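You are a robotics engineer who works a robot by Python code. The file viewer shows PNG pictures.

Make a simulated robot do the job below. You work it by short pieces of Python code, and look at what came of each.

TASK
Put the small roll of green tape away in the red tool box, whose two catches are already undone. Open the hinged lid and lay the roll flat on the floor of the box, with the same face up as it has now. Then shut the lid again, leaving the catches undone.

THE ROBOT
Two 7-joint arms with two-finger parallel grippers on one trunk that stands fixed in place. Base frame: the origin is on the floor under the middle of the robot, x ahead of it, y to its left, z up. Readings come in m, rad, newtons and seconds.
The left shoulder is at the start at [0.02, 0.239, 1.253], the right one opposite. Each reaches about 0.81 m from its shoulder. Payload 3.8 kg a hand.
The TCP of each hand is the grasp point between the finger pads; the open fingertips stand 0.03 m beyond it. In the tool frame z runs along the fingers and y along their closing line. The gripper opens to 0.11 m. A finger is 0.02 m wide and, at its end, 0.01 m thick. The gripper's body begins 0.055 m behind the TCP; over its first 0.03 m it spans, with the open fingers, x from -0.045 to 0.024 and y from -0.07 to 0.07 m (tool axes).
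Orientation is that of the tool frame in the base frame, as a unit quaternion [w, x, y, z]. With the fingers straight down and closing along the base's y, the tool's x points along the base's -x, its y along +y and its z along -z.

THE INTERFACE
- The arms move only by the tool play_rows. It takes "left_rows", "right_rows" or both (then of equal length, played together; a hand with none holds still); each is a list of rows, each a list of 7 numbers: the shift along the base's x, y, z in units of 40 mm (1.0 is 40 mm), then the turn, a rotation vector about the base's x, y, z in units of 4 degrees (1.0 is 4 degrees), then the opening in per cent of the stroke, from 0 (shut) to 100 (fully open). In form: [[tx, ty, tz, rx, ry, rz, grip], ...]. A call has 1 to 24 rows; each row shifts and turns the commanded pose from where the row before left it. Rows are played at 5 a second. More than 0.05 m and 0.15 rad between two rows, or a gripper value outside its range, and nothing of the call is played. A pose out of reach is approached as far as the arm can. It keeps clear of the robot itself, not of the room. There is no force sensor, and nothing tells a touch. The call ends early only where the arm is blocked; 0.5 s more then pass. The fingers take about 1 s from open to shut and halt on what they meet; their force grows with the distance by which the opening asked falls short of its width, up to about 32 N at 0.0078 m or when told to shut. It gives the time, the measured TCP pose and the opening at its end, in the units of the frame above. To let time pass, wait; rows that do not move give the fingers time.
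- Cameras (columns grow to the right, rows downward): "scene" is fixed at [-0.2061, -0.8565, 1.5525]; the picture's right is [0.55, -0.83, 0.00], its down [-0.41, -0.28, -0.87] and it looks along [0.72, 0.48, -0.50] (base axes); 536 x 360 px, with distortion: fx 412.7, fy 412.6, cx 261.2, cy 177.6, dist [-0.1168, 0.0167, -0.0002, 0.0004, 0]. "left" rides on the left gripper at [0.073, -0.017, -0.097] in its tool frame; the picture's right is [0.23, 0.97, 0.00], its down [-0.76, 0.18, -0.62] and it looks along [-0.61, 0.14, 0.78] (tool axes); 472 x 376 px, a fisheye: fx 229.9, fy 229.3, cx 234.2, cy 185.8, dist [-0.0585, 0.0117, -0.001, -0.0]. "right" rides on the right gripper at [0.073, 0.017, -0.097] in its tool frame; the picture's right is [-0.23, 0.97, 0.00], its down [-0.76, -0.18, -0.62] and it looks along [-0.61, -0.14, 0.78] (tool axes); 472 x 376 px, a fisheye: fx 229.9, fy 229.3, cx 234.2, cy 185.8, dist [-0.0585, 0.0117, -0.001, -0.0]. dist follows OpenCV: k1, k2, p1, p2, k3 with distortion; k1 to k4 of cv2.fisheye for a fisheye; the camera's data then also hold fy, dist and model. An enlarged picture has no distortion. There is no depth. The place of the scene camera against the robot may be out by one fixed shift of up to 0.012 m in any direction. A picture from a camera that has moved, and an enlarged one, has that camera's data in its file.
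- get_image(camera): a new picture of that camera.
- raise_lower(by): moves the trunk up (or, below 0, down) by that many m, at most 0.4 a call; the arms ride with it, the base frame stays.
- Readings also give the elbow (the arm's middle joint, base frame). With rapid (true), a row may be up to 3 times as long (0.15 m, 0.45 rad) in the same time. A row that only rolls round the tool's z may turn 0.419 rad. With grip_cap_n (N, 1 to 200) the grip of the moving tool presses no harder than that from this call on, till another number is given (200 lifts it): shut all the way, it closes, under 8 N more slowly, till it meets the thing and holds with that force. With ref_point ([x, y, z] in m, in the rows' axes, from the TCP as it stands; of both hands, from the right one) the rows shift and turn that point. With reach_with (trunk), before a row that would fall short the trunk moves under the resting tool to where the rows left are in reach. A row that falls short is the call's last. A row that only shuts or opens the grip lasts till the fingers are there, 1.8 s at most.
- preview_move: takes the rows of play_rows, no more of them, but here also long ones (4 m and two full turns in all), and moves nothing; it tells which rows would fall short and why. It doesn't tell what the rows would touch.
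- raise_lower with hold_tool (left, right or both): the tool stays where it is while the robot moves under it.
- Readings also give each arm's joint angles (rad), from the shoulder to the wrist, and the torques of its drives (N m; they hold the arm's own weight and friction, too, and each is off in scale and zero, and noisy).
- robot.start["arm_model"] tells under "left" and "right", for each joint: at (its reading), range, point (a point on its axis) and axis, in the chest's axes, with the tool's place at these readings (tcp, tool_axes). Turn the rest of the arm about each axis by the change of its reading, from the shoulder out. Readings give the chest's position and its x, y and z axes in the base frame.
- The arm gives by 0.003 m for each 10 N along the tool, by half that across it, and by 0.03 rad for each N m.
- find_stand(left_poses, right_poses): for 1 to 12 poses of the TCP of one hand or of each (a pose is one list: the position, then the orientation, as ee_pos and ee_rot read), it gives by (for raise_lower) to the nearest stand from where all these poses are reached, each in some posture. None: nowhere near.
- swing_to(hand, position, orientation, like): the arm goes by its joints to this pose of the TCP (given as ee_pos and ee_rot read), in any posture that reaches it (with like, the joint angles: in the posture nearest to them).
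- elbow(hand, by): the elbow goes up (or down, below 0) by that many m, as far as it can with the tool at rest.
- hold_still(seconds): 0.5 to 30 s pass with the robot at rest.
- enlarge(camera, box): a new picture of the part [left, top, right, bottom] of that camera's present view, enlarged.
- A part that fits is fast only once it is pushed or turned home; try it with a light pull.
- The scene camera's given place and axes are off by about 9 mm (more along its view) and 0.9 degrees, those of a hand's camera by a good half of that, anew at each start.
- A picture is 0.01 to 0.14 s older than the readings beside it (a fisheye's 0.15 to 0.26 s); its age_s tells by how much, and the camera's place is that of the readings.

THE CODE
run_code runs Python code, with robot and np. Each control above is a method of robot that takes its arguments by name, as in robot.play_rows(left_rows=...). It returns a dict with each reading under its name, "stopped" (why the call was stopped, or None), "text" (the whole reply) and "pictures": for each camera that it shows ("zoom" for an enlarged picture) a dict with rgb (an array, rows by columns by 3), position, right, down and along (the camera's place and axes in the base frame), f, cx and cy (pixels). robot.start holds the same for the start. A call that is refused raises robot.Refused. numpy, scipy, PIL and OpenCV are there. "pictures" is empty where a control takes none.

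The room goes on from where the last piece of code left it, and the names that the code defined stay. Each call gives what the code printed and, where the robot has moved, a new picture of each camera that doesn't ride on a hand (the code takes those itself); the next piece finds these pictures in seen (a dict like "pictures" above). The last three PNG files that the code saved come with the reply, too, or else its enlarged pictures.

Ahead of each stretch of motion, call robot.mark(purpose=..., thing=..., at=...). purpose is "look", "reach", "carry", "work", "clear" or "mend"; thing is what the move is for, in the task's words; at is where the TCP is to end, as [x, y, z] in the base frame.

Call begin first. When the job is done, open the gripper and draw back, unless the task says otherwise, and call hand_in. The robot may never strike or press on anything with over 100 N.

Request:
begin()

```text
The code runs in /workdir/runs/start0.
time: 0.0
left_ee_pos: [0.3515, -0.0646, 1.3331]
left_ee_rot: [0.0, 0.0, 1.0, 0.0]
left_gripper_width: 0.1099
left_joint angles: [2.098, 0.007, -1.354, 1.337, -1.086, 1.876, -1.676]
left_joint torques: [13.6, 3.16, 5.64, -2.48, 0.02, 0.03, 0.1]
left_elbow: [0.2969, 0.2111, 1.4191]
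right_ee_pos: [0.3406, -0.4709, 1.3719]
right_ee_rot: [0.0, -0.001, 1.0, 0.0]
right_gripper_width: 0.1099
right_joint angles: [-0.087, 2.194, 0.442, 1.464, -0.951, 1.904, -2.971]
right_joint torques: [7.17, 14.21, 5.25, -3.17, 0.01, 0.05, -0.03]
right_elbow: [0.0629, -0.4943, 1.4451]
trunk travel left (down, up): [-0.35, 0.22]
chest position: [0.0001, -0.0004, 1.2524]
chest axes: [[1.0, 0.0, 0.0], [0.0, 1.0, 0.0], [0.0, 0.0, 1.0]]
at 0 s; pictures: scene
```

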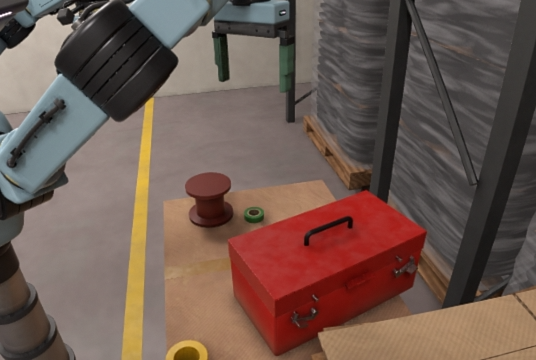

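```python
from PIL import Image
import json
print({k:(v if k not in('pictures','text') else None) for k,v in robot.start.items()})
P={}
for c in ['scene','left','right']:
    r=robot.get_image(camera=c)
    p=r['pictures'][c]; P[c]=p
    print(c,{k:v for k,v in p.items() if k!='rgb'})
    Image.fromarray(p['rgb']).resize((p['rgb'].shape[1]*2,p['rgb'].shape[0]*2),Image.LANCZOS).save(c+'.png')
```

```text
{'stopped': None, 'text': None, 'time': 0.0, 'left_ee_pos': [0.3515, -0.0646, 1.3331], 'left_ee_rot': [0.0, 0.0, 1.0, 0.0], 'left_gripper_width': 0.1099, 'left_joint angles': [2.098, 0.007, -1.354, 1.337, -1.086, 1.876, -1.676], 'left_joint torques': [13.6, 3.16, 5.64, -2.48, 0.02, 0.03, 0.1], 'left_elbow': [0.2969, 0.2111, 1.4191], 'right_ee_pos': [0.3406, -0.4709, 1.3719], 'right_ee_rot': [0.0, -0.001, 1.0, 0.0], 'right_gripper_width': 0.1099, 'right_joint angles': [-0.087, 2.194, 0.442, 1.464, -0.951, 1.904, -2.971], 'right_joint torques': [7.17, 14.21, 5.25, -3.17, 0.01, 0.05, -0.03], 'right_elbow': [0.0629, -0.4943, 1.4451], 'trunk travel left (down, up)': [-0.35, 0.22], 'chest position': [0.0001, -0.0004, 1.2524], 'chest axes': [[1.0, 0.0, 0.0], [0.0, 1.0, 0.0], [0.0, 0.0, 1.0]], 'pictures': None, 'arm_model': {'left': {'at': [2.09719, 0.00611, -1.35403, 1.33675, -1.08577, 1.87553, -1.67569], 'range': [[-1.15192, 2.96706], [-0.40143, 2.56563], [-2.56563, 2.56563], [0.03491, 2.51327], [-2.86234, 2.86234], [-2.00713, 2.00713], [-3.00197, 3.00197]], 'point': [[0.02, 0.1698, 0.0], [0.02, 0.2388, 0.0], [0.1036, 0.2394, 0.0486], [0.2957, 0.2119, 0.1676], [0.3309, 0.1285, 0.2093], [0.3512, -0.0635, 0.2701], [0.3512, -0.0635, 0.2151]], 'axis': [[0.0, -1.0, 0.0], [-0.5024, 0.0, 0.8646], [-0.8646, -0.0062, -0.5024], [0.4918, -0.2151, -0.8437], [-0.1005, 0.9485, -0.3004], [0.9944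, 0.1054, 0.0002], [-0.0002, 0.0004, 1.0]], 'slides': [False, False, False, False, False, False, False], 'tcp': [0.3512, -0.0636, 0.0801], 'tool_axes': [[-1.0, -0.0006, -0.0002], [-0.0006, 1.0, -0.0004], [0.0002, -0.0004, -1.0]]}, 'right': {'at': [-0.08709, 2.19301, 0.44104, 1.46381, -0.95068, 1.90415, -2.97142], 'range': [[-1.15192, 2.96706], [-0.40143, 2.56563], [-2.56563, 2.56563], [0.03491, 2.51327], [-2.86234, 2.86234], [-2.00713, 2.00713], [-3.00197, 3.00197]], 'point': [[0.02, -0.1698, 0.0], [0.02, -0.2388, 0.0], [0.0249, -0.3174, 0.0562], [0.0639, -0.4934, 0.1951], [0.1511, -0.5028, 0.2425], [0.3396, -0.4703, 0.3087], [0.3396, -0.4703, 0.2537]], 'axis': [[0.0, -1.0, 0.0], [-0.9962, 0.0, 0.087], [0.0507, -0.8126, 0.5806], [-0.3613, 0.5271, 0.7692], [0.9312, 0.1606, 0.3274], [-0.1701, 0.9854, 0.0004], [0.0001, 0.0004, -1.0]], 'slides': [False, False, False, False, False, False, False], 'tcp': [0.3396, -0.4702, 0.1187], 'tool_axes': [[-1.0, -0.0007, -0.0001], [-0.0007, 1.0, 0.0004], [0.0001, 0.0004, -1.0]]}}}
scene {'position': array([-0.2061, -0.8565,  1.5525]), 'right': array([ 0.5543, -0.8323,  0.    ]), 'down': array([-0.413 , -0.2751, -0.8682]), 'along': array([ 0.7226,  0.4812, -0.4962]), 'f': 412.7, 'cx': 261.2, 'cy': 177.6, 'fy': 412.6, 'dist': array([-0.1168,  0.0167, -0.0002,  0.0004,  0.    ]), 'model': 'radial', 'age_s': 0.063}
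left {'position': array([ 0.2781, -0.0804,  1.431 ]), 'right': array([-2.264e-01,  9.740e-01, -4.000e-04]), 'down': array([0.7623, 0.1775, 0.6225]), 'along': array([ 0.6064,  0.1406, -0.7826]), 'f': 229.9, 'cx': 234.2, 'cy': 185.8, 'fy': 229.3, 'dist': array([-0.0585,  0.0117, -0.001 , -0.    ]), 'model': 'fisheye', 'age_s': 0.192}
right {'position': array([ 0.2677, -0.4533,  1.4695]), 'right': array([0.2254, 0.9742, 0.0015]), 'down': array([ 0.7605, -0.1769,  0.6248]), 'along': array([ 0.609 , -0.1397, -0.7808]), 'f': 229.9, 'cx': 234.2, 'cy': 185.8, 'fy': 229.3, 'dist': array([-0.0585,  0.0117, -0.001 , -0.    ]), 'model': 'fisheye', 'age_s': 0.239}
at 0 s; pictures: scene.png, left.png, right.png
```

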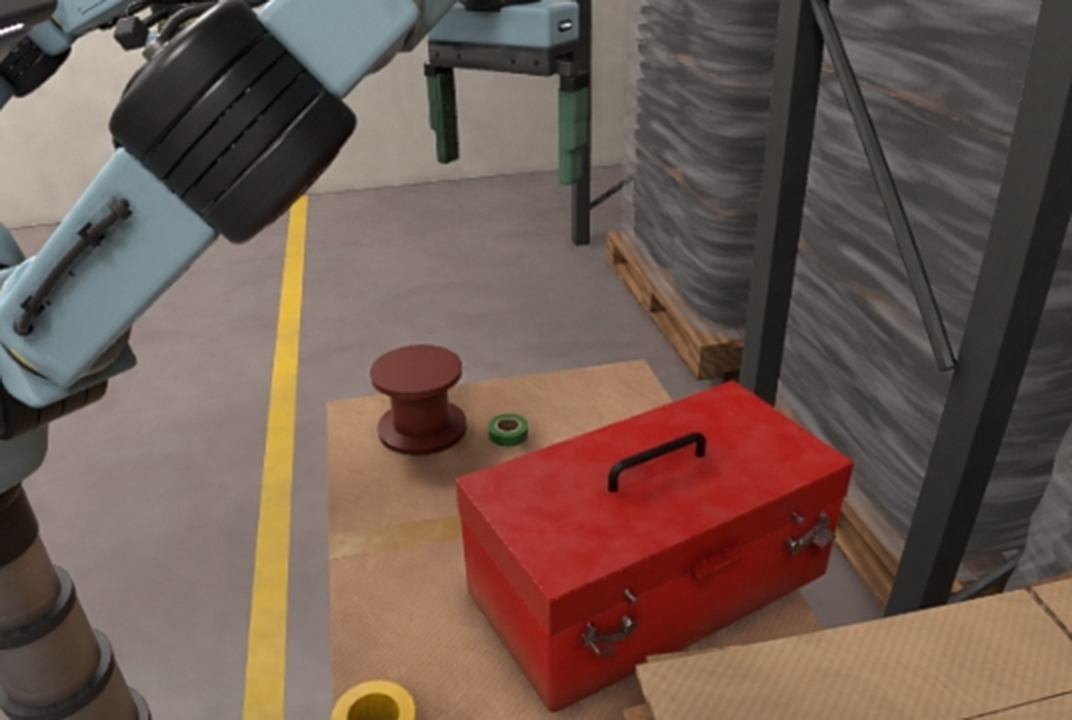

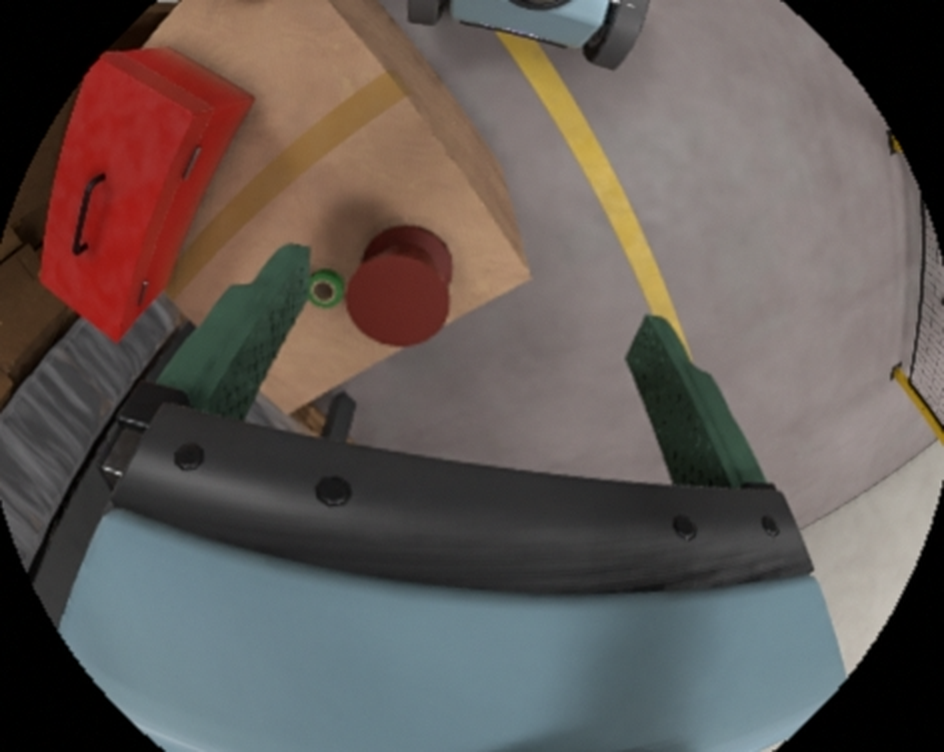

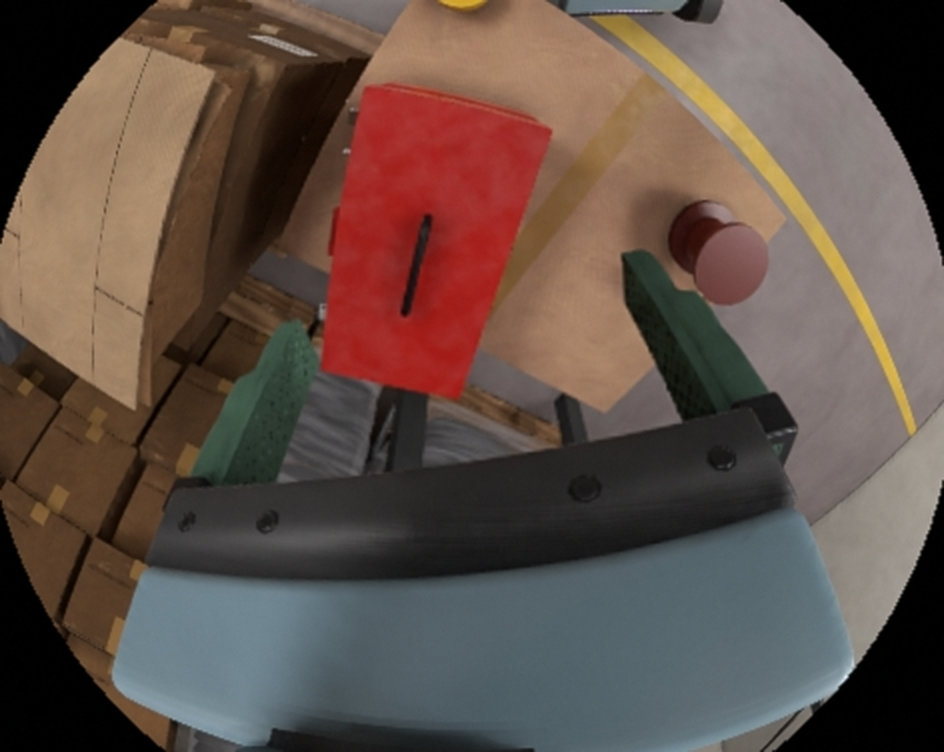

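```python
Z={}
def zoom(name,cam,box):
    r=robot.enlarge(camera=cam,box=box); p=r['pictures']['zoom']; Z[name]=p
    print(name,p['rgb'].shape,{k:v for k,v in p.items() if k!='rgb'})
    Image.fromarray(p['rgb']).save(name+'.png'); return p
zoom('s1','scene',[215,175,440,360])
zoom('r1','right',[140,25,300,215])
zoom('l1','left',[10,10,150,185])
```

```text
s1 (357, 536, 3) {'position': array([-0.2061, -0.8565,  1.5525]), 'right': array([ 0.5543, -0.8323,  0.    ]), 'down': array([-0.413 , -0.2751, -0.8682]), 'along': array([ 0.7226,  0.4812, -0.4962]), 'f': 760.5, 'cx': 139.0, 'cy': 4.8, 'age_s': 0.063}
r1 (472, 472, 3) {'position': array([ 0.2677, -0.4533,  1.4695]), 'right': array([0.2254, 0.9742, 0.0015]), 'down': array([ 0.7605, -0.1769,  0.6248]), 'along': array([ 0.609 , -0.1397, -0.7808]), 'f': 426.7, 'cx': 276.5, 'cy': 413.1, 'age_s': 0.239}
l1 (472, 472, 3) {'position': array([ 0.2781, -0.0804,  1.431 ]), 'right': array([-2.264e-01,  9.740e-01, -4.000e-04]), 'down': array([0.7623, 0.1775, 0.6225]), 'along': array([ 0.6064,  0.1406, -0.7826]), 'f': 220.5, 'cx': 472.6, 'cy': 472.6, 'age_s': 0.192}
at 0 s; pictures: s1.png, r1.png, l1.png
```

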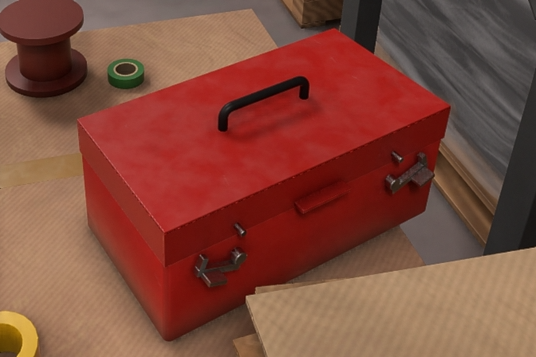

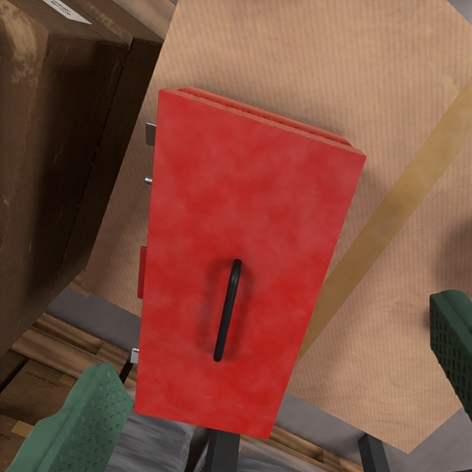

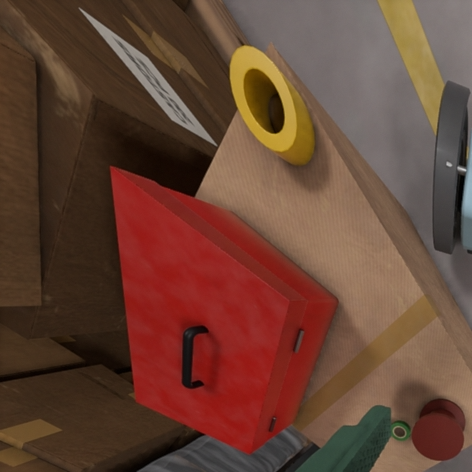

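```python
import cv2
def ray(p,u,v):
    fy=p.get('fy',p['f'])
    if 'dist' in p:
        K=np.array([[p['f'],0,p['cx']],[0,fy,p['cy']],[0,0,1.]])
        pt=np.array([[[u,v]]],float)
        if p['model']=='fisheye': x,y=cv2.fisheye.undistortPoints(pt,K,np.array(p['dist'],float))[0,0]
        else: x,y=cv2.undistortPoints(pt,K,np.array(p['dist'],float))[0,0]
    else: x,y=(u-p['cx'])/p['f'],(v-p['cy'])/fy
    d=x*np.array(p['right'])+y*np.array(p['down'])+np.array(p['along'])
    return np.array(p['position']),d/np.linalg.norm(d)
def tri(*obs):
    A=np.zeros((3,3));b=np.zeros(3);R=[ray(*o) for o in obs]
    for o,d in R:
        M=np.eye(3)-np.outer(d,d);A+=M;b+=M@o
    X=np.linalg.solve(A,b)
    return X.round(4),[round(float(np.linalg.norm(np.cross(X-o,d))),4) for o,d in R]
def onz(p,u,v,z):
    o,d=ray(p,u,v);return (o+d*(z-o[2])/d[2]).round(4)
def proj(p,X):
    X=np.atleast_2d(X)-p['position'];c=np.stack([X@p['right'],X@p['down'],X@p['along']],1)
    fy=p.get('fy',p['f']);K=np.array([[p['f'],0,p['cx']],[0,fy,p['cy']],[0,0,1.]])
    if 'dist' in p:
        if p['model']=='fisheye': return cv2.fisheye.projectPoints(c[None],np.zeros(3),np.zeros(3),K,np.array(p['dist'],float))[0][0]
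        return cv2.projectPoints(c,np.zeros(3),np.zeros(3),K,np.array(p['dist'],float))[0][:,0]
    return np.stack([c[:,0]/c[:,2]*p['f']+p['cx'],c[:,1]/c[:,2]*fy+p['cy']],1)
s,r_,l=Z['s1'],Z['r1'],Z['l1']
print('near front',tri((s,164,232),(r_,160,89),(l,111,167)))
print('near back',tri((s,78,120),(r_,366,155),(l,290,300)))
print('far back',tri((s,334,29),(r_,269,439),(l,249,455)))
print('far front',tri((s,451,104),(r_,135,412),(l,133,399)))
print('handle foot near',tri((s,224,129),(l,206,330)))
print('handle foot far',tri((s,304,97),(l,201,384)))
print('bottom near back',tri((s,89,226),(l,338,301)))
print('tape',tri((s,125.5,68),(P['left'],162,145)))
print('spool',tri((P['scene'],208,184),(P['left'],199,149),(P['right'],365,131)))
zoom('s2','scene',[280,265,420,345])
zoom('s3','scene',[175,160,285,240])
zoom('l2','left',[60,50,140,170])
```

```text
near front (array([ 0.2598, -0.5649,  0.9689]), [0.0109, 0.0053, 0.0058])
near back (array([ 0.3562, -0.3809,  0.9667]), [0.0112, 0.0039, 0.0075])
far back (array([ 0.7171, -0.5687,  0.9685]), [0.0145, 0.0078, 0.0072])
far front (array([ 0.6142, -0.7532,  0.973 ]), [0.0192, 0.0083, 0.0111])
handle foot near (array([ 0.4386, -0.5409,  0.9669]), [0.0098, 0.0098])
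handle foot far (array([ 0.5475, -0.5972,  0.969 ]), [0.0099, 0.0099])
bottom near back (array([ 0.363 , -0.3875,  0.7866]), [0.0093, 0.0093])
tape (array([ 0.6653, -0.2367,  0.8073]), [0.0131, 0.0131])
spool (array([ 0.5983, -0.1122,  0.9   ]), [0.0144, 0.0111, 0.0054])
s2 (357, 536, 3) {'position': array([-0.2061, -0.8565,  1.5525]), 'right': array([ 0.5543, -0.8323,  0.    ]), 'down': array([-0.413 , -0.2751, -0.8682]), 'along': array([ 0.7226,  0.4812, -0.4962]), 'f': 1515.6, 'cx': -69.5, 'cy': -302.2, 'age_s': 0.063}
s3 (357, 536, 3) {'position': array([-0.2061, -0.8565,  1.5525]), 'right': array([ 0.5543, -0.8323,  0.    ]), 'down': array([-0.413 , -0.2751, -0.8682]), 'along': array([ 0.7226,  0.4812, -0.4962]), 'f': 1828.7, 'cx': 407.5, 'cy': 78.5, 'age_s': 0.063}
l2 (472, 472, 3) {'position': array([ 0.2781, -0.0804,  1.431 ]), 'right': array([-2.264e-01,  9.740e-01, -4.000e-04]), 'down': array([0.7623, 0.1775, 0.6225]), 'along': array([ 0.6064,  0.1406, -0.7826]), 'f': 519.6, 'cx': 676.8, 'cy': 510.2, 'age_s': 0.192}
at 0 s; pictures: s2.png, s3.png, l2.png
```

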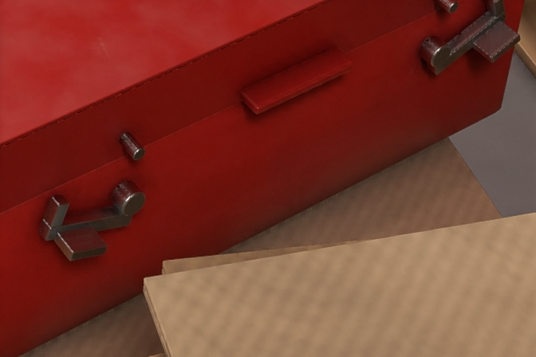

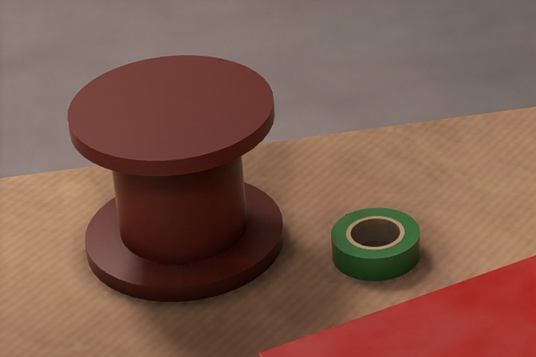

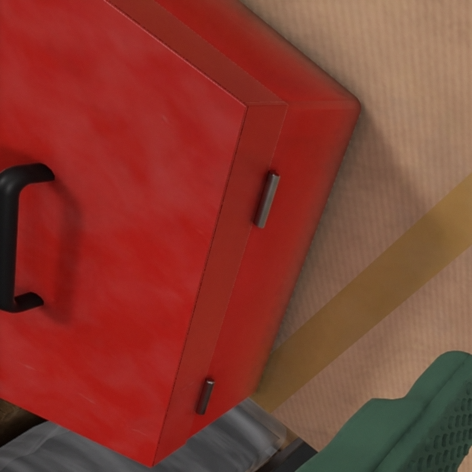

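```python
def zoom2(name,cam,box,k=2):
    r=robot.enlarge(camera=cam,box=box); p=r['pictures']['zoom']; Z[name]=p
    im=Image.fromarray(p['rgb']); im.resize((im.width*k,im.height*k),Image.BICUBIC).save(name+'.png'); return p
zoom2('s4','scene',[200,10,310,100])
zoom2('s5','scene',[290,200,380,260])
zoom2('r2','right',[155,90,235,170])
```

```text
at 0 s; pictures: s4.png, s5.png, r2.png
```

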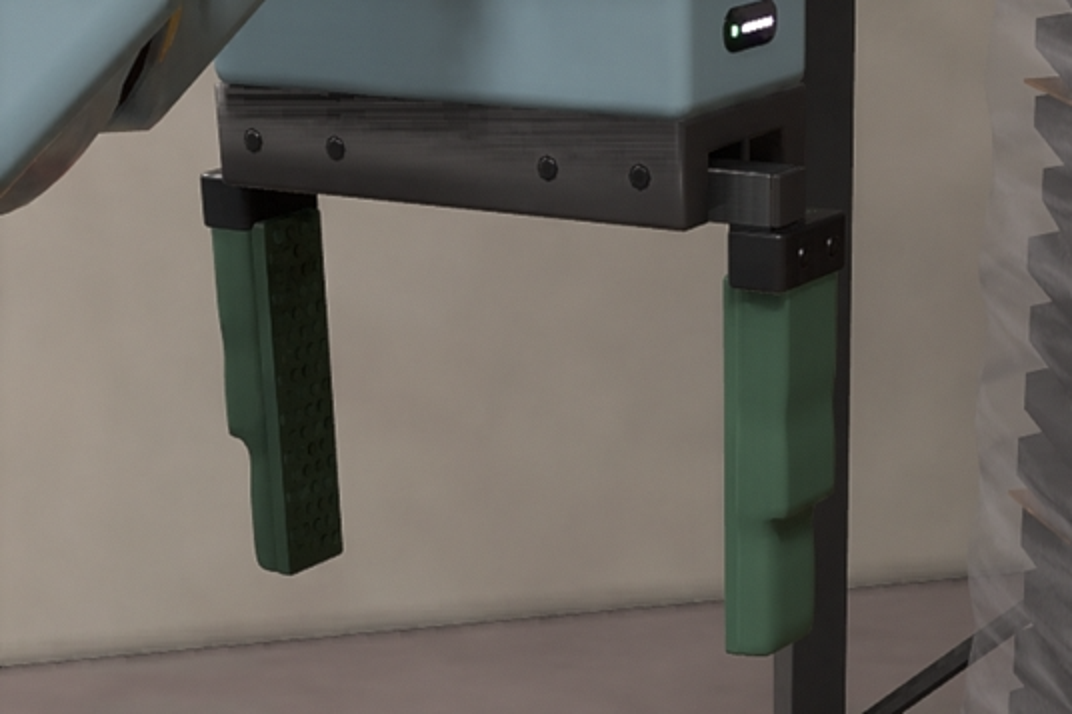

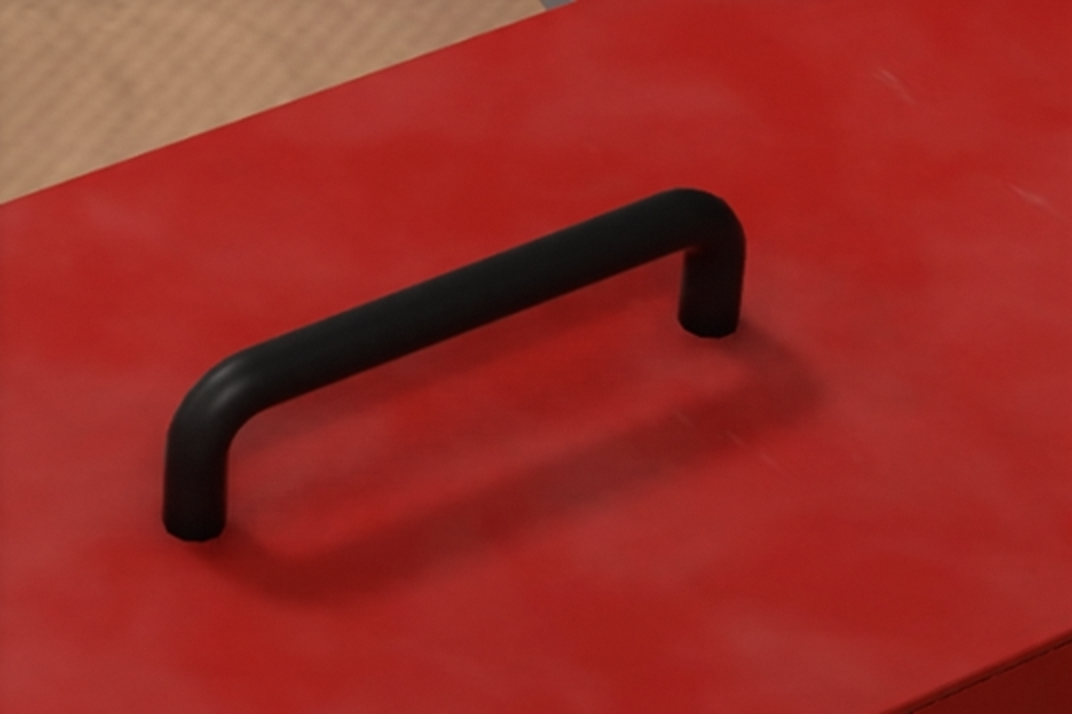

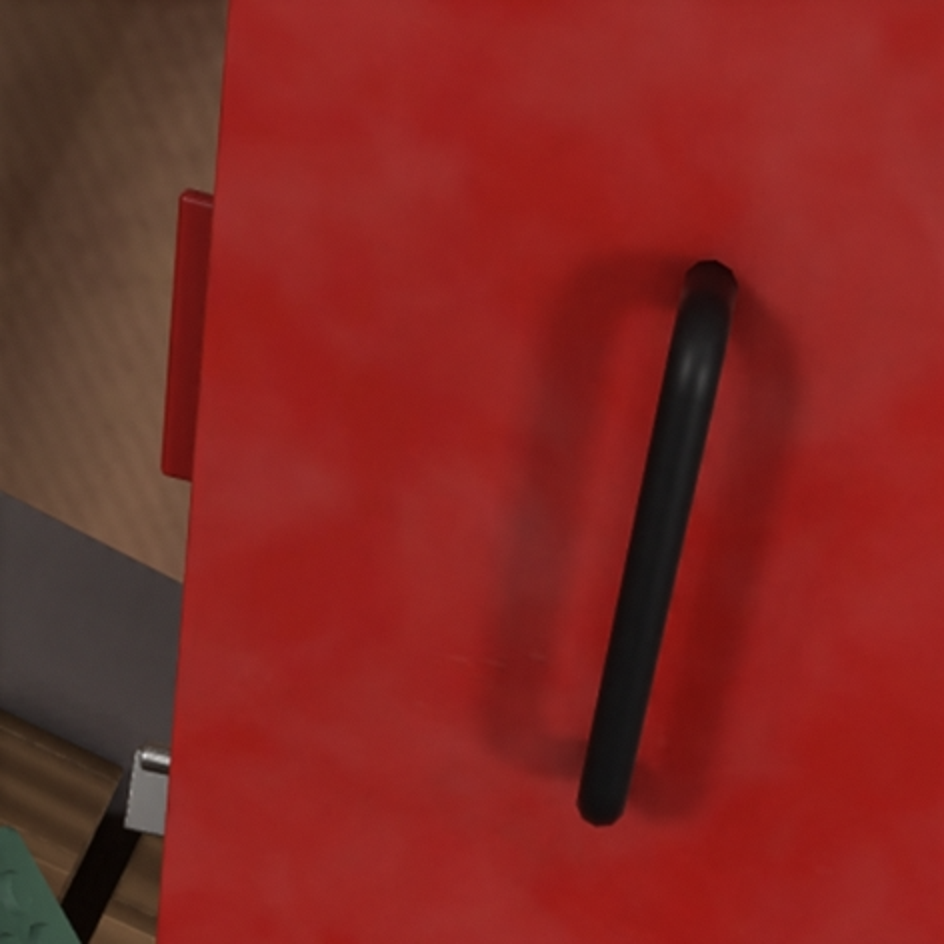

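```python
from scipy.spatial.transform import Rotation as Rot
def q2R(q): return Rot.from_quat([q[1],q[2],q[3],q[0]]).as_matrix()
def R2q(R):
    q=Rot.from_matrix(R).as_quat(); return [q[3],q[0],q[1],q[2]]
st=robot.start
TR=(np.array(st['right_ee_pos']),q2R(st['right_ee_rot'])); TL=(np.array(st['left_ee_pos']),q2R(st['left_ee_rot']))
from PIL import ImageDraw
def overlay(p,pts,name,k=2,lines=()):
    im=Image.fromarray(p['rgb']); im=im.resize((im.width*k,im.height*k),Image.BICUBIC); d=ImageDraw.Draw(im)
    if len(pts):
      for u,v in proj(p,np.array(pts)):
        u=(u+.5)*k-.5;v=(v+.5)*k-.5; d.ellipse([u-2,v-2,u+2,v+2],outline=(255,255,0))
    for a,b in lines:
        uv=(proj(p,np.linspace(a,b,12))+.5)*k-.5; d.line([tuple(x) for x in uv],fill=(0,255,255))
    im.save(name+'.png')
tips=[np.array([x,y,0.03]) for x in(-.01,.01) for y in(-.055,.055)]
zoom2('r3','right',[290,105,360,175]); overlay(Z['r3'],[TR[0]+TR[1]@t for t in tips],'r3')
zoom2('r4','right',[110,140,180,210]); overlay(Z['r4'],[TR[0]+TR[1]@t for t in tips],'r4')
zoom2('l3','left',[120,100,190,170]); overlay(Z['l3'],[TL[0]+TL[1]@t for t in tips],'l3')
for n in ['r3','r4']: print(proj(Z[n],np.array([TR[0]+TR[1]@t for t in tips]))*2)
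print(proj(Z['s4'],np.array([TR[0]+TR[1]@t for t in tips]))*2)
```

```text
[[-1314.20023329   960.22526871]
 [  297.47394082   644.58306179]
 [-1445.55927274   721.15235925]
 [  298.68424452   348.60276345]]
[[ 735.98732949  549.66448846]
 [2472.82913231  209.5085261 ]
 [ 594.42653851  292.02443333]
 [2474.13343196 -109.45852272]]
[[743.36319801 656.37757818]
 [329.23913477 571.95859063]
 [693.35191172 681.90566256]
 [274.4658265  593.83903672]]
at 0 s; pictures: r3.png, r4.png, l3.png
```

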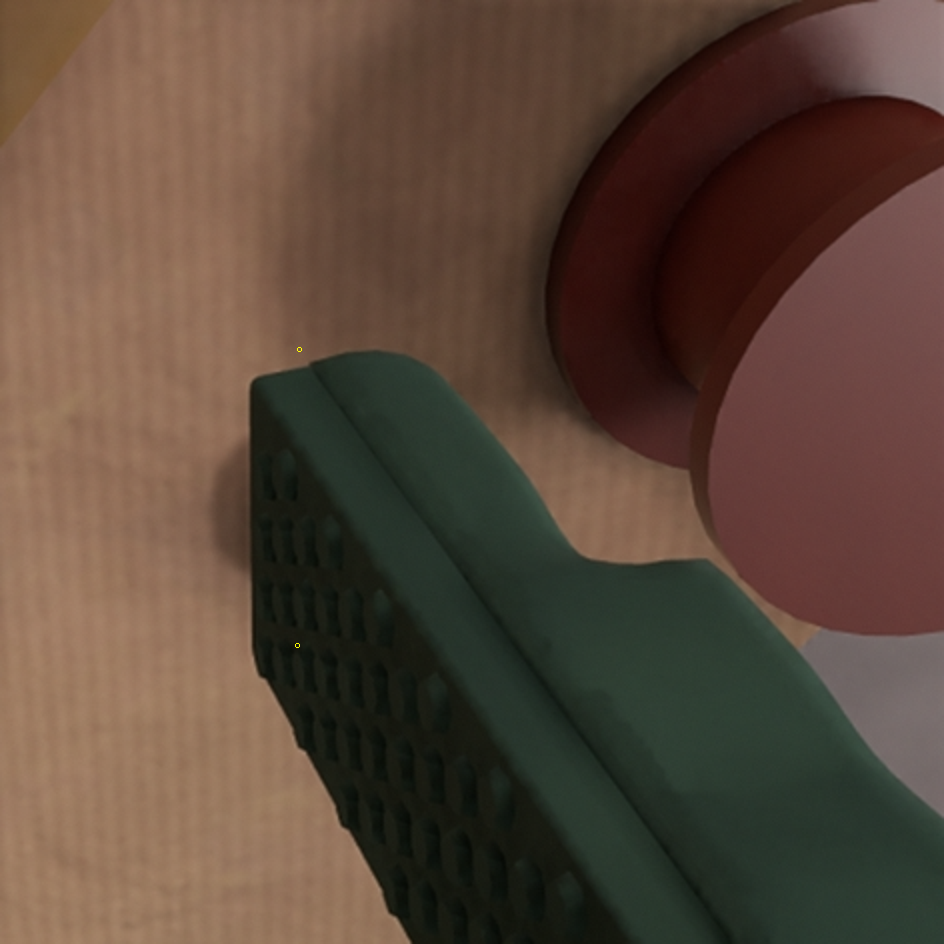

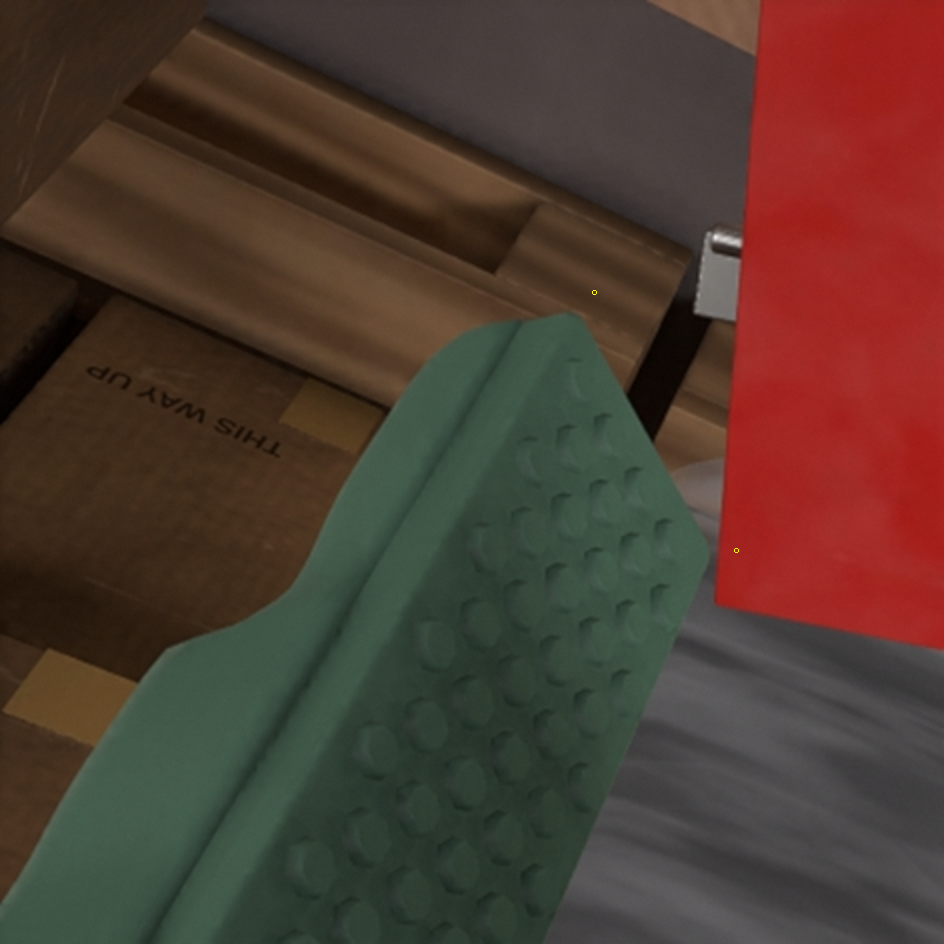

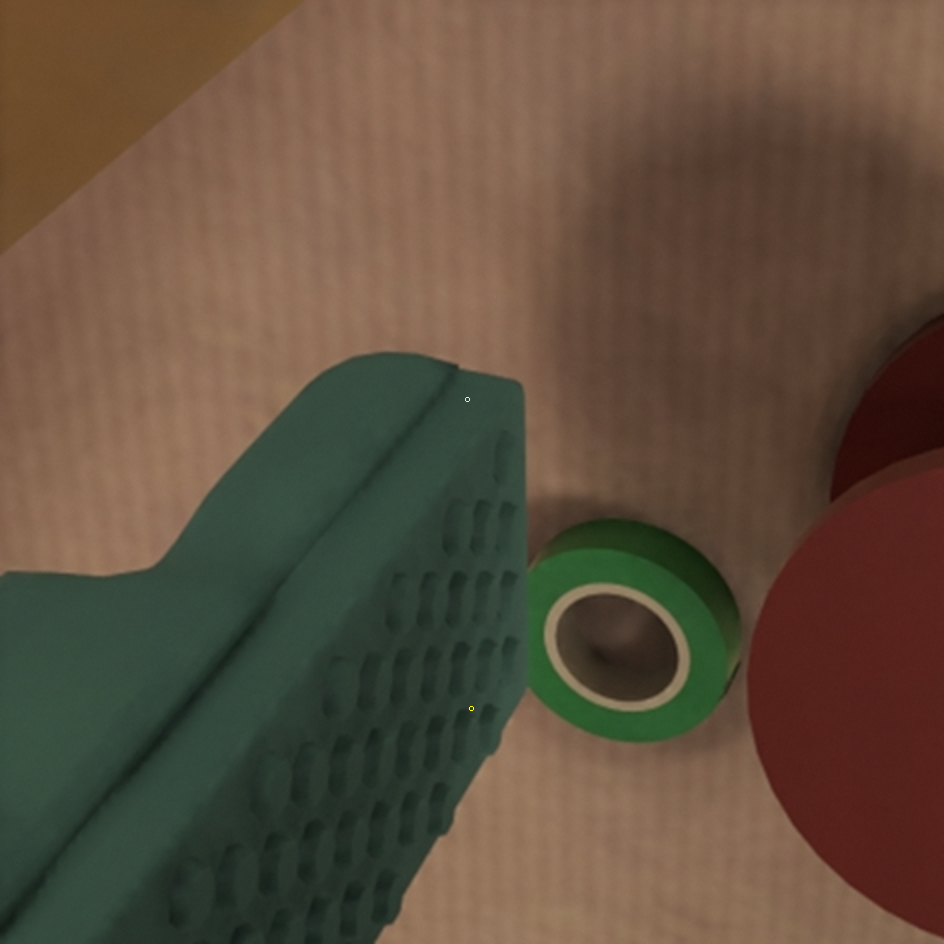

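```python
from scipy.optimize import least_squares
def camR(p): return np.stack([p['right'],p['down'],p['along']],1)
def corr(p,e):
    q=dict(p);R=camR(p);q['position']=p['position']+R@e[:3];R2=R@Rot.from_rotvec(e[3:]).as_matrix()
    q['right'],q['down'],q['along']=R2.T;return q
zoom2('l5','left',[295,140,365,210])
names=['bx','by','yaw','L','W','zt','z0','hl','hh','lid','tx','ty','th','hn','hz','hu1','hu2','hu3','hu4','tipz','tipy']
x0=dict(bx=.487,by=-.567,yaw=-.48,L=.405,W=.208,zt=.968,z0=.787,hl=.06,hh=.033,lid=.04,tx=.665,ty=-.237,th=.019,hn=.003,hz=0,hu1=-.14,hu2=-.1,hu3=.1,hu4=.14,tipz=0.03,tipy=0.055)
def B(m,a,b,z):
    c,s_=np.cos(m['yaw']),np.sin(m['yaw']);return np.array([m['bx']+c*a-s_*b,m['by']+s_*a+c*b,z])
top=lambda i,j:(lambda m:B(m,i*m['L']/2,j*m['W']/2,m['zt']))
OBS=[]
def add(cam,p,u,v,fn,k=1,sig=1.0): OBS.append((cam,p,(u+.5)/k-.5,(v+.5)/k-.5,fn,sig))
for (i,j),a,b,c in [((-1,-1),(164,232),(160,89),(111,167)),((-1,1),(78,120),(366,155),(290,300)),((1,1),(334,29),(269,439),(249,455)),((1,-1),(451,104),(135,412),(133,399))]:
    add(0,Z['s1'],*a,top(i,j));add(1,Z['r1'],*b,top(i,j));add(2,Z['l1'],*c,top(i,j))
add(2,Z['l2'],248,106,top(-1,1));add(2,Z['l2'],154,467,top(1,1));add(1,Z['r4'],715,604,top(1,-1),2,2);add(0,Z['s3'],259,354,top(-1,1),1,2)
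add(2,Z['l2'],287,103,lambda m:B(m,-m['L']/2,m['W']/2,m['zt']-m['lid']))
add(0,Z['s1'],165,265,lambda m:B(m,-m['L']/2,-m['W']/2,m['zt']-m['lid']),1,1.5)
add(0,Z['s1'],81,153,lambda m:B(m,-m['L']/2,m['W']/2,m['zt']-m['lid']),1,1.5)
add(2,Z['l2'],361,102,lambda m:B(m,-m['L']/2,m['W']/2,m['z0']),1,2)
add(0,Z['s1'],168,342,lambda m:B(m,-m['L']/2,-m['W']/2,m['z0']),1,2)
add(0,Z['s1'],89,226,lambda m:B(m,-m['L']/2,m['W']/2,m['z0']),1,2)
add(0,Z['s2'],502,107,lambda m:B(m,m['L']/2,-m['W']/2,m['z0']),1,3)
add(0,Z['s5'],194,522,lambda m:B(m,-m['hl'],0,m['zt']),2,1.5);add(0,Z['s5'],709,321,lambda m:B(m,m['hl'],0,m['zt']),2,1.5)
add(1,Z['r2'],711,284,lambda m:B(m,-m['hl'],0,m['zt']),2,1.5)
add(0,Z['s5'],453,298,lambda m:B(m,0,0,m['zt']+m['hh']),2,3)
tape=lambda m:np.array([m['tx'],m['ty'],m['z0']+m['th']])
add(0,Z['s3'],375.5,232,tape,1,1.5);add(2,Z['l3'],617,647,tape,2,1.5)
add(0,Z['s3'],376,257,lambda m:np.array([m['tx'],m['ty'],m['z0']]),1,2)
for (u,v),k in [((274,175),'hu1'),((260,227),'hu2'),((210,380),'hu3'),((200,413),'hu4')]:
    add(2,Z['l2'],u,v,(lambda k:lambda m:B(m,m[k],m['W']/2+m['hn'],m['zt']-m['lid']+m['hz']))(k),1,1.5)
ft=lambda T,i,j:(lambda m:T[0]+T[1]@np.array([i*.01,j*m['tipy'],m['tipz']]))
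add(0,Z['s4'],289,576,ft(TR,1,1),2,2);add(0,Z['s4'],343,554,ft(TR,-1,1),2,2);add(0,Z['s4'],726,654,ft(TR,1,-1),2,2)
add(1,Z['r3'],250,378,ft(TR,1,1),2,4);add(1,Z['r3'],254,672,ft(TR,-1,1),2,4)
add(1,Z['r4'],576,310,ft(TR,1,-1),2,4);add(1,Z['r4'],714,556,ft(TR,-1,-1),2,4)
add(2,Z['l3'],524,380,ft(TL,1,-1),2,4);add(2,Z['l3'],528,688,ft(TL,-1,-1),2,4)
add(2,P['left'],647,314,ft(TL,1,1),2,1);add(2,P['left'],625,357,ft(TL,-1,1),2,1)
PRI={'hn':(.003,.003),'hz':(0,.002),'tipz':(.03,.001),'tipy':(.055,.0005)}
sigE=np.array([[.006,.006,.009]+[.01]*3,[.003]*3+[.006]*3,[.003]*3+[.006]*3])
def unpack(x): return dict(zip(names,x[18:])),x[:18].reshape(3,6)
def res(x):
    m,E=unpack(x);r=[(E/sigE).ravel(),[(m[k]-a)/b for k,(a,b) in PRI.items()]]
    for cam,p,u,v,fn,sig in OBS: r.append((proj(corr(p,E[cam]),fn(m))[0]-[u,v])/sig)
    return np.concatenate(r)
def solve():
    global M,E,sol
    sol=least_squares(res,np.r_[np.zeros(18),[x0[k] for k in names]],x_scale=.01,loss='soft_l1',f_scale=2)
    M,E=unpack(sol.x);sd=np.sqrt(np.diag(np.linalg.inv(sol.jac.T@sol.jac)))[18:]
    print({k:(round(float(M[k]),4),round(float(s_),4)) for k,s_ in zip(names,sd)});print(E.round(4));print(res(sol.x)[18+len(PRI):].round(1).tolist())
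solve()
```

```text
{'bx': (0.4795, 0.002), 'by': (-0.5609, 0.0017), 'yaw': (-0.4878, 0.0031), 'L': (0.399, 0.0022), 'W': (0.2068, 0.0009), 'zt': (0.9731, 0.0024), 'z0': (0.8003, 0.0039), 'hl': (0.06, 0.0006), 'hh': (0.0284, 0.0015), 'lid': (0.048, 0.0013), 'tx': (0.6496, 0.0033), 'ty': (-0.2356, 0.0017), 'th': (0.0211, 0.0019), 'hn': (0.0049, 0.0012), 'hz': (-0.0004, 0.0019), 'hu1': (-0.1431, 0.002), 'hu2': (-0.0934, 0.0022), 'hu3': (0.0945, 0.0031), 'hu4': (0.1449, 0.0035), 'tipz': (0.03, 0.0009), 'tipy': (0.0557, 0.0004)}
[[-0.0017  0.0036  0.0069 -0.001  -0.0118  0.0317]
 [ 0.0016 -0.001  -0.004  -0.0028  0.0029 -0.0012]
 [-0.0036  0.0006  0.0017 -0.0031 -0.009   0.0046]]
[0.5, -0.2, -0.4, 0.2, -0.1, -1.3, -0.3, -0.1, 0.3, 1.0, 0.2, 0.7, -0.1, -0.7, -0.7, -0.3, 0.6, -0.7, -1.0, 0.7, -0.6, 0.3, 3.0, 2.6, -0.9, -0.8, -2.6, 0.2, 0.8, -0.2, 0.5, 0.6, 0.7, 1.1, 0.2, 0.3, -0.3, -1.6, 1.8, 0.1, -0.5, 0.9, -0.8, -1.1, 1.3, -0.2, -0.0, 0.6, -0.9, -0.0, 0.3, -0.4, 1.9, 0.1, -0.1, -0.1, 0.0, -0.2, 0.3, -0.2, 0.2, 0.1, -1.1, -0.3, 0.4, 0.1, 0.2, 0.1, 0.5, 0.4, 0.6, 0.0, -0.9, -0.7, 0.3, -0.0, 0.0, -1.1, -0.3, 0.2, -0.1, 0.6, 0.4, -0.6, 0.3, 0.2, -0.6, -0.2, -0.7, 1.0]
at 0 s; pictures: l5.png
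```

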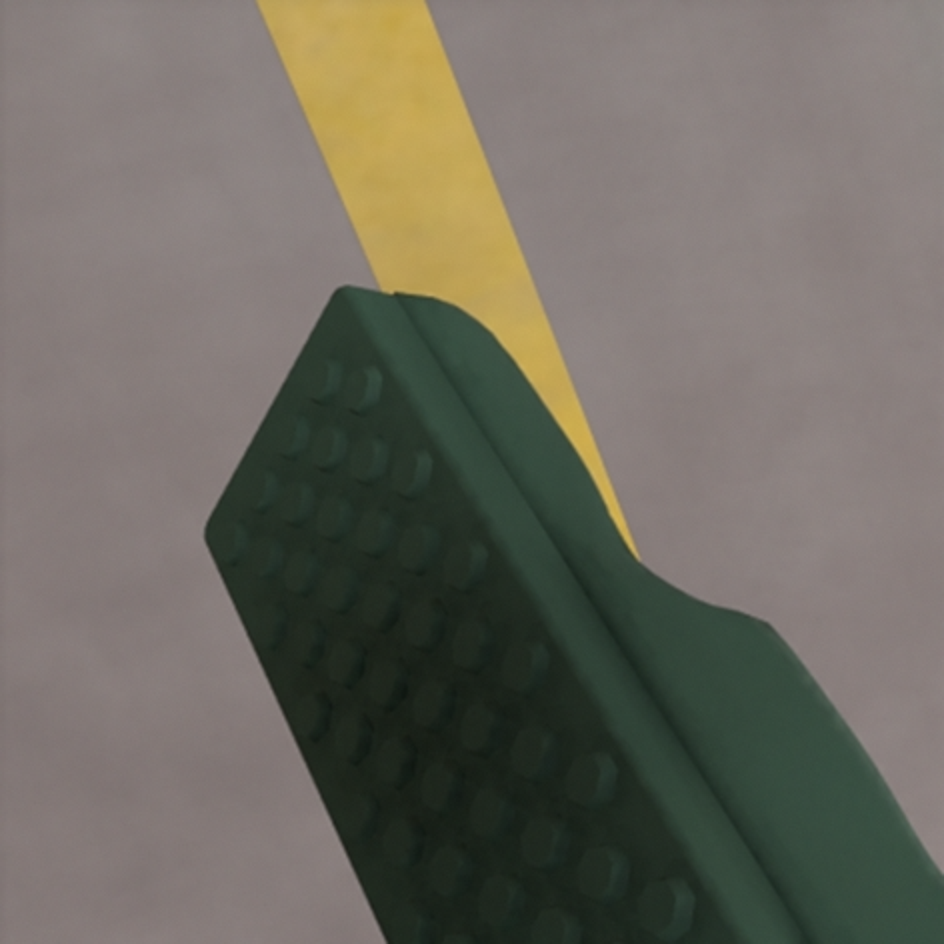

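```python
def C(cam,p): return corr(p,E[cam])
S_,R_,L_=C(0,P['scene']),C(1,P['right']),C(2,P['left'])
print('spool top',tri((C(0,Z['s3']),171,107.5),(L_,199,149),(R_,365,131)))
zs=tri((C(0,Z['s3']),171,107.5),(L_,199,149),(R_,365,131))[0][2]
print('spool r',np.linalg.norm(onz(C(0,Z['s3']),68,115,zs)-onz(C(0,Z['s3']),274,100,zs))/2)
print('tape d',np.linalg.norm(onz(C(0,Z['s3']),331,236,M['z0']+M['th'])-onz(C(0,Z['s3']),420,230,M['z0']+M['th'])))
print('stack corner',tri((C(0,Z['s2']),144,279),(R_,108,36)))
zc=tri((C(0,Z['s2']),144,279),(R_,108,36))[0][2]
for uv in [(108,36),(68,204),(62,20),(0,155)]: print('stack',onz(R_,*uv,zc))
for uv in [(303,205),(393,111),(136,125)]: print('table',onz(R_,*uv,M['z0']))
for uv in [(164,202),(322,180)]: print('table s',onz(S_,*uv,M['z0']))
# arm model
AM=robot.start['arm_model']['right']
at=np.array(AM['at']);rng=np.array(AM['range']);pts=np.array(AM['point']);axs=np.array(AM['axis']);axs/=np.linalg.norm(axs,axis=1)[:,None]
tcp0=np.array(AM['tcp']);R0=Rot.from_matrix(np.array(AM['tool_axes']).T).as_matrix()
def fk(q,h=1.2524,full=False):
    R=np.eye(3);t=np.zeros(3);J=[]
    for i in range(7):
        J.append(R@pts[i]+t+[0,0,h])
        Ri=Rot.from_rotvec(axs[i]*(q[i]-at[i])).as_matrix()
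        t=R@(pts[i]-Ri@pts[i])+t;R=R@Ri
    out=(R@tcp0+t+[0,0,h],R@R0)
    return out+(np.array(J),) if full else out
def ik(p,R,q0,h):
    def f(q):
        a,b=fk(q,h);return np.r_[(a-p)*10,Rot.from_matrix(b@R.T).as_rotvec()*2,(q-q0)*0.01]
    s=least_squares(f,np.clip(q0,rng[:,0]+.051,rng[:,1]-.051),bounds=(rng[:,0]+.05,rng[:,1]-.05))
    return s.x,np.linalg.norm(s.fun[:6])/10
print(fk(np.array(st['right_joint angles'])))
for k in range(5,144,30):
    q=at.copy();q[3]=np.radians(k);print(k,np.linalg.norm(fk(q,full=True)[2][5]-[.02,-.2388,1.2524]))
```

```text
spool top (array([ 0.5867, -0.1143,  0.9139]), [0.0038, 0.0031, 0.0037])
spool r 0.07012310603502955
tape d 0.06200201609625283
stack corner (array([ 0.177 , -0.6847,  1.0406]), [0.0001, 0.0001])
stack [ 0.177  -0.6848  1.0406]
stack [ 0.5549 -1.0855  1.0406]
stack [ 0.0689 -0.7875  1.0406]
stack [ 0.2664 -1.3367  1.0406]
table [ 0.9585 -0.3111  0.8003]
table [0.5783 0.0796 0.8003]
table [ 0.461  -0.8329  0.8003]
table s [0.5685 0.0769 0.8003]
table s [ 0.9651 -0.3143  0.8003]
(array([ 0.33967233, -0.46989943,  1.37156565]), array([[-9.99998963e-01, -9.64905042e-04,  1.06901933e-03],
       [-9.65844050e-04,  9.99999148e-01, -8.78214517e-04],
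       [-1.06817102e-03, -8.79246112e-04, -9.99999043e-01]]))
5 0.6219988931476933
35 0.6091454522588965
65 0.5548524095667964
95 0.46284473370366336
125 0.33947019344755774
at 0 s; pictures: none, as the robot has not moved
```

```python
zoom2('s6','scene',[0,0,300,220])
up=np.array([0,0,1.])
def frame():
    global U,N,HG
    U=np.array([np.cos(M['yaw']),np.sin(M['yaw']),0]);N=np.cross(up,U)
    HG=B(M,0,M['W']/2+M['hn'],M['zt']-M['lid']+M['hz'])
frame()
def RH(a): return Rot.from_rotvec(-U*np.radians(a)).as_matrix()
def lidpt(p,th): return HG+RH(th)@(p-HG)
def lidpose(th,phi,lam,flip,along=0,d=0.012):
    z=-up*np.cos(np.radians(lam))+U*np.sin(np.radians(lam));y=N*(-1 if flip else 1)
    R=RH(phi)@np.stack([np.cross(y,z),y,z],1)
    return lidpt(B(M,along,0,M['zt']+M['hh']),th)-R[:,2]*(0.03-d),R
def rows_between(poses,grips):
    out=[]
    for (a,Ra),(b,Rb),g in zip(poses[:-1],poses[1:],grips):
        out.append([*((b-a)/.04),*(np.degrees(Rot.from_matrix(Rb@Ra.T).as_rotvec())/4),g])
    return [[float(v) for v in r] for r in out]
for flip in (0,1):
    ps=[TR]+[lidpose(t,t*.72,20,flip) for t in np.linspace(0,105,8)]
    r=robot.preview_move(right_rows=rows_between(ps,[40]*8));print(flip,r['text'])
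    print(robot.find_stand(right_poses=[[*map(float,p),*map(float,R2q(R))] for p,R in ps[1:]])['text'])
```

```text
0 right hand would fall short: row 6, 7, 8 (row 6: joint 1, 2 at its end (1 is at the shoulder); short by 0.039 m and 0.192 rad; another posture of the arm reaches the last pose; with reach_with the robot looks for a place from which the rows are in reach)
by: -0.2
1 right hand would fall short: row 1, 2, 3, 4, 5, 6, 7, 8 (row 1: joint 6, 7 at its end (1 is at the shoulder); short by 0.366 m and 2.513 rad; another posture of the arm reaches the last pose; with reach_with the robot looks for a place from which the rows are in reach)
by: -0.2
at 0 s; pictures: scene, s6.png
```

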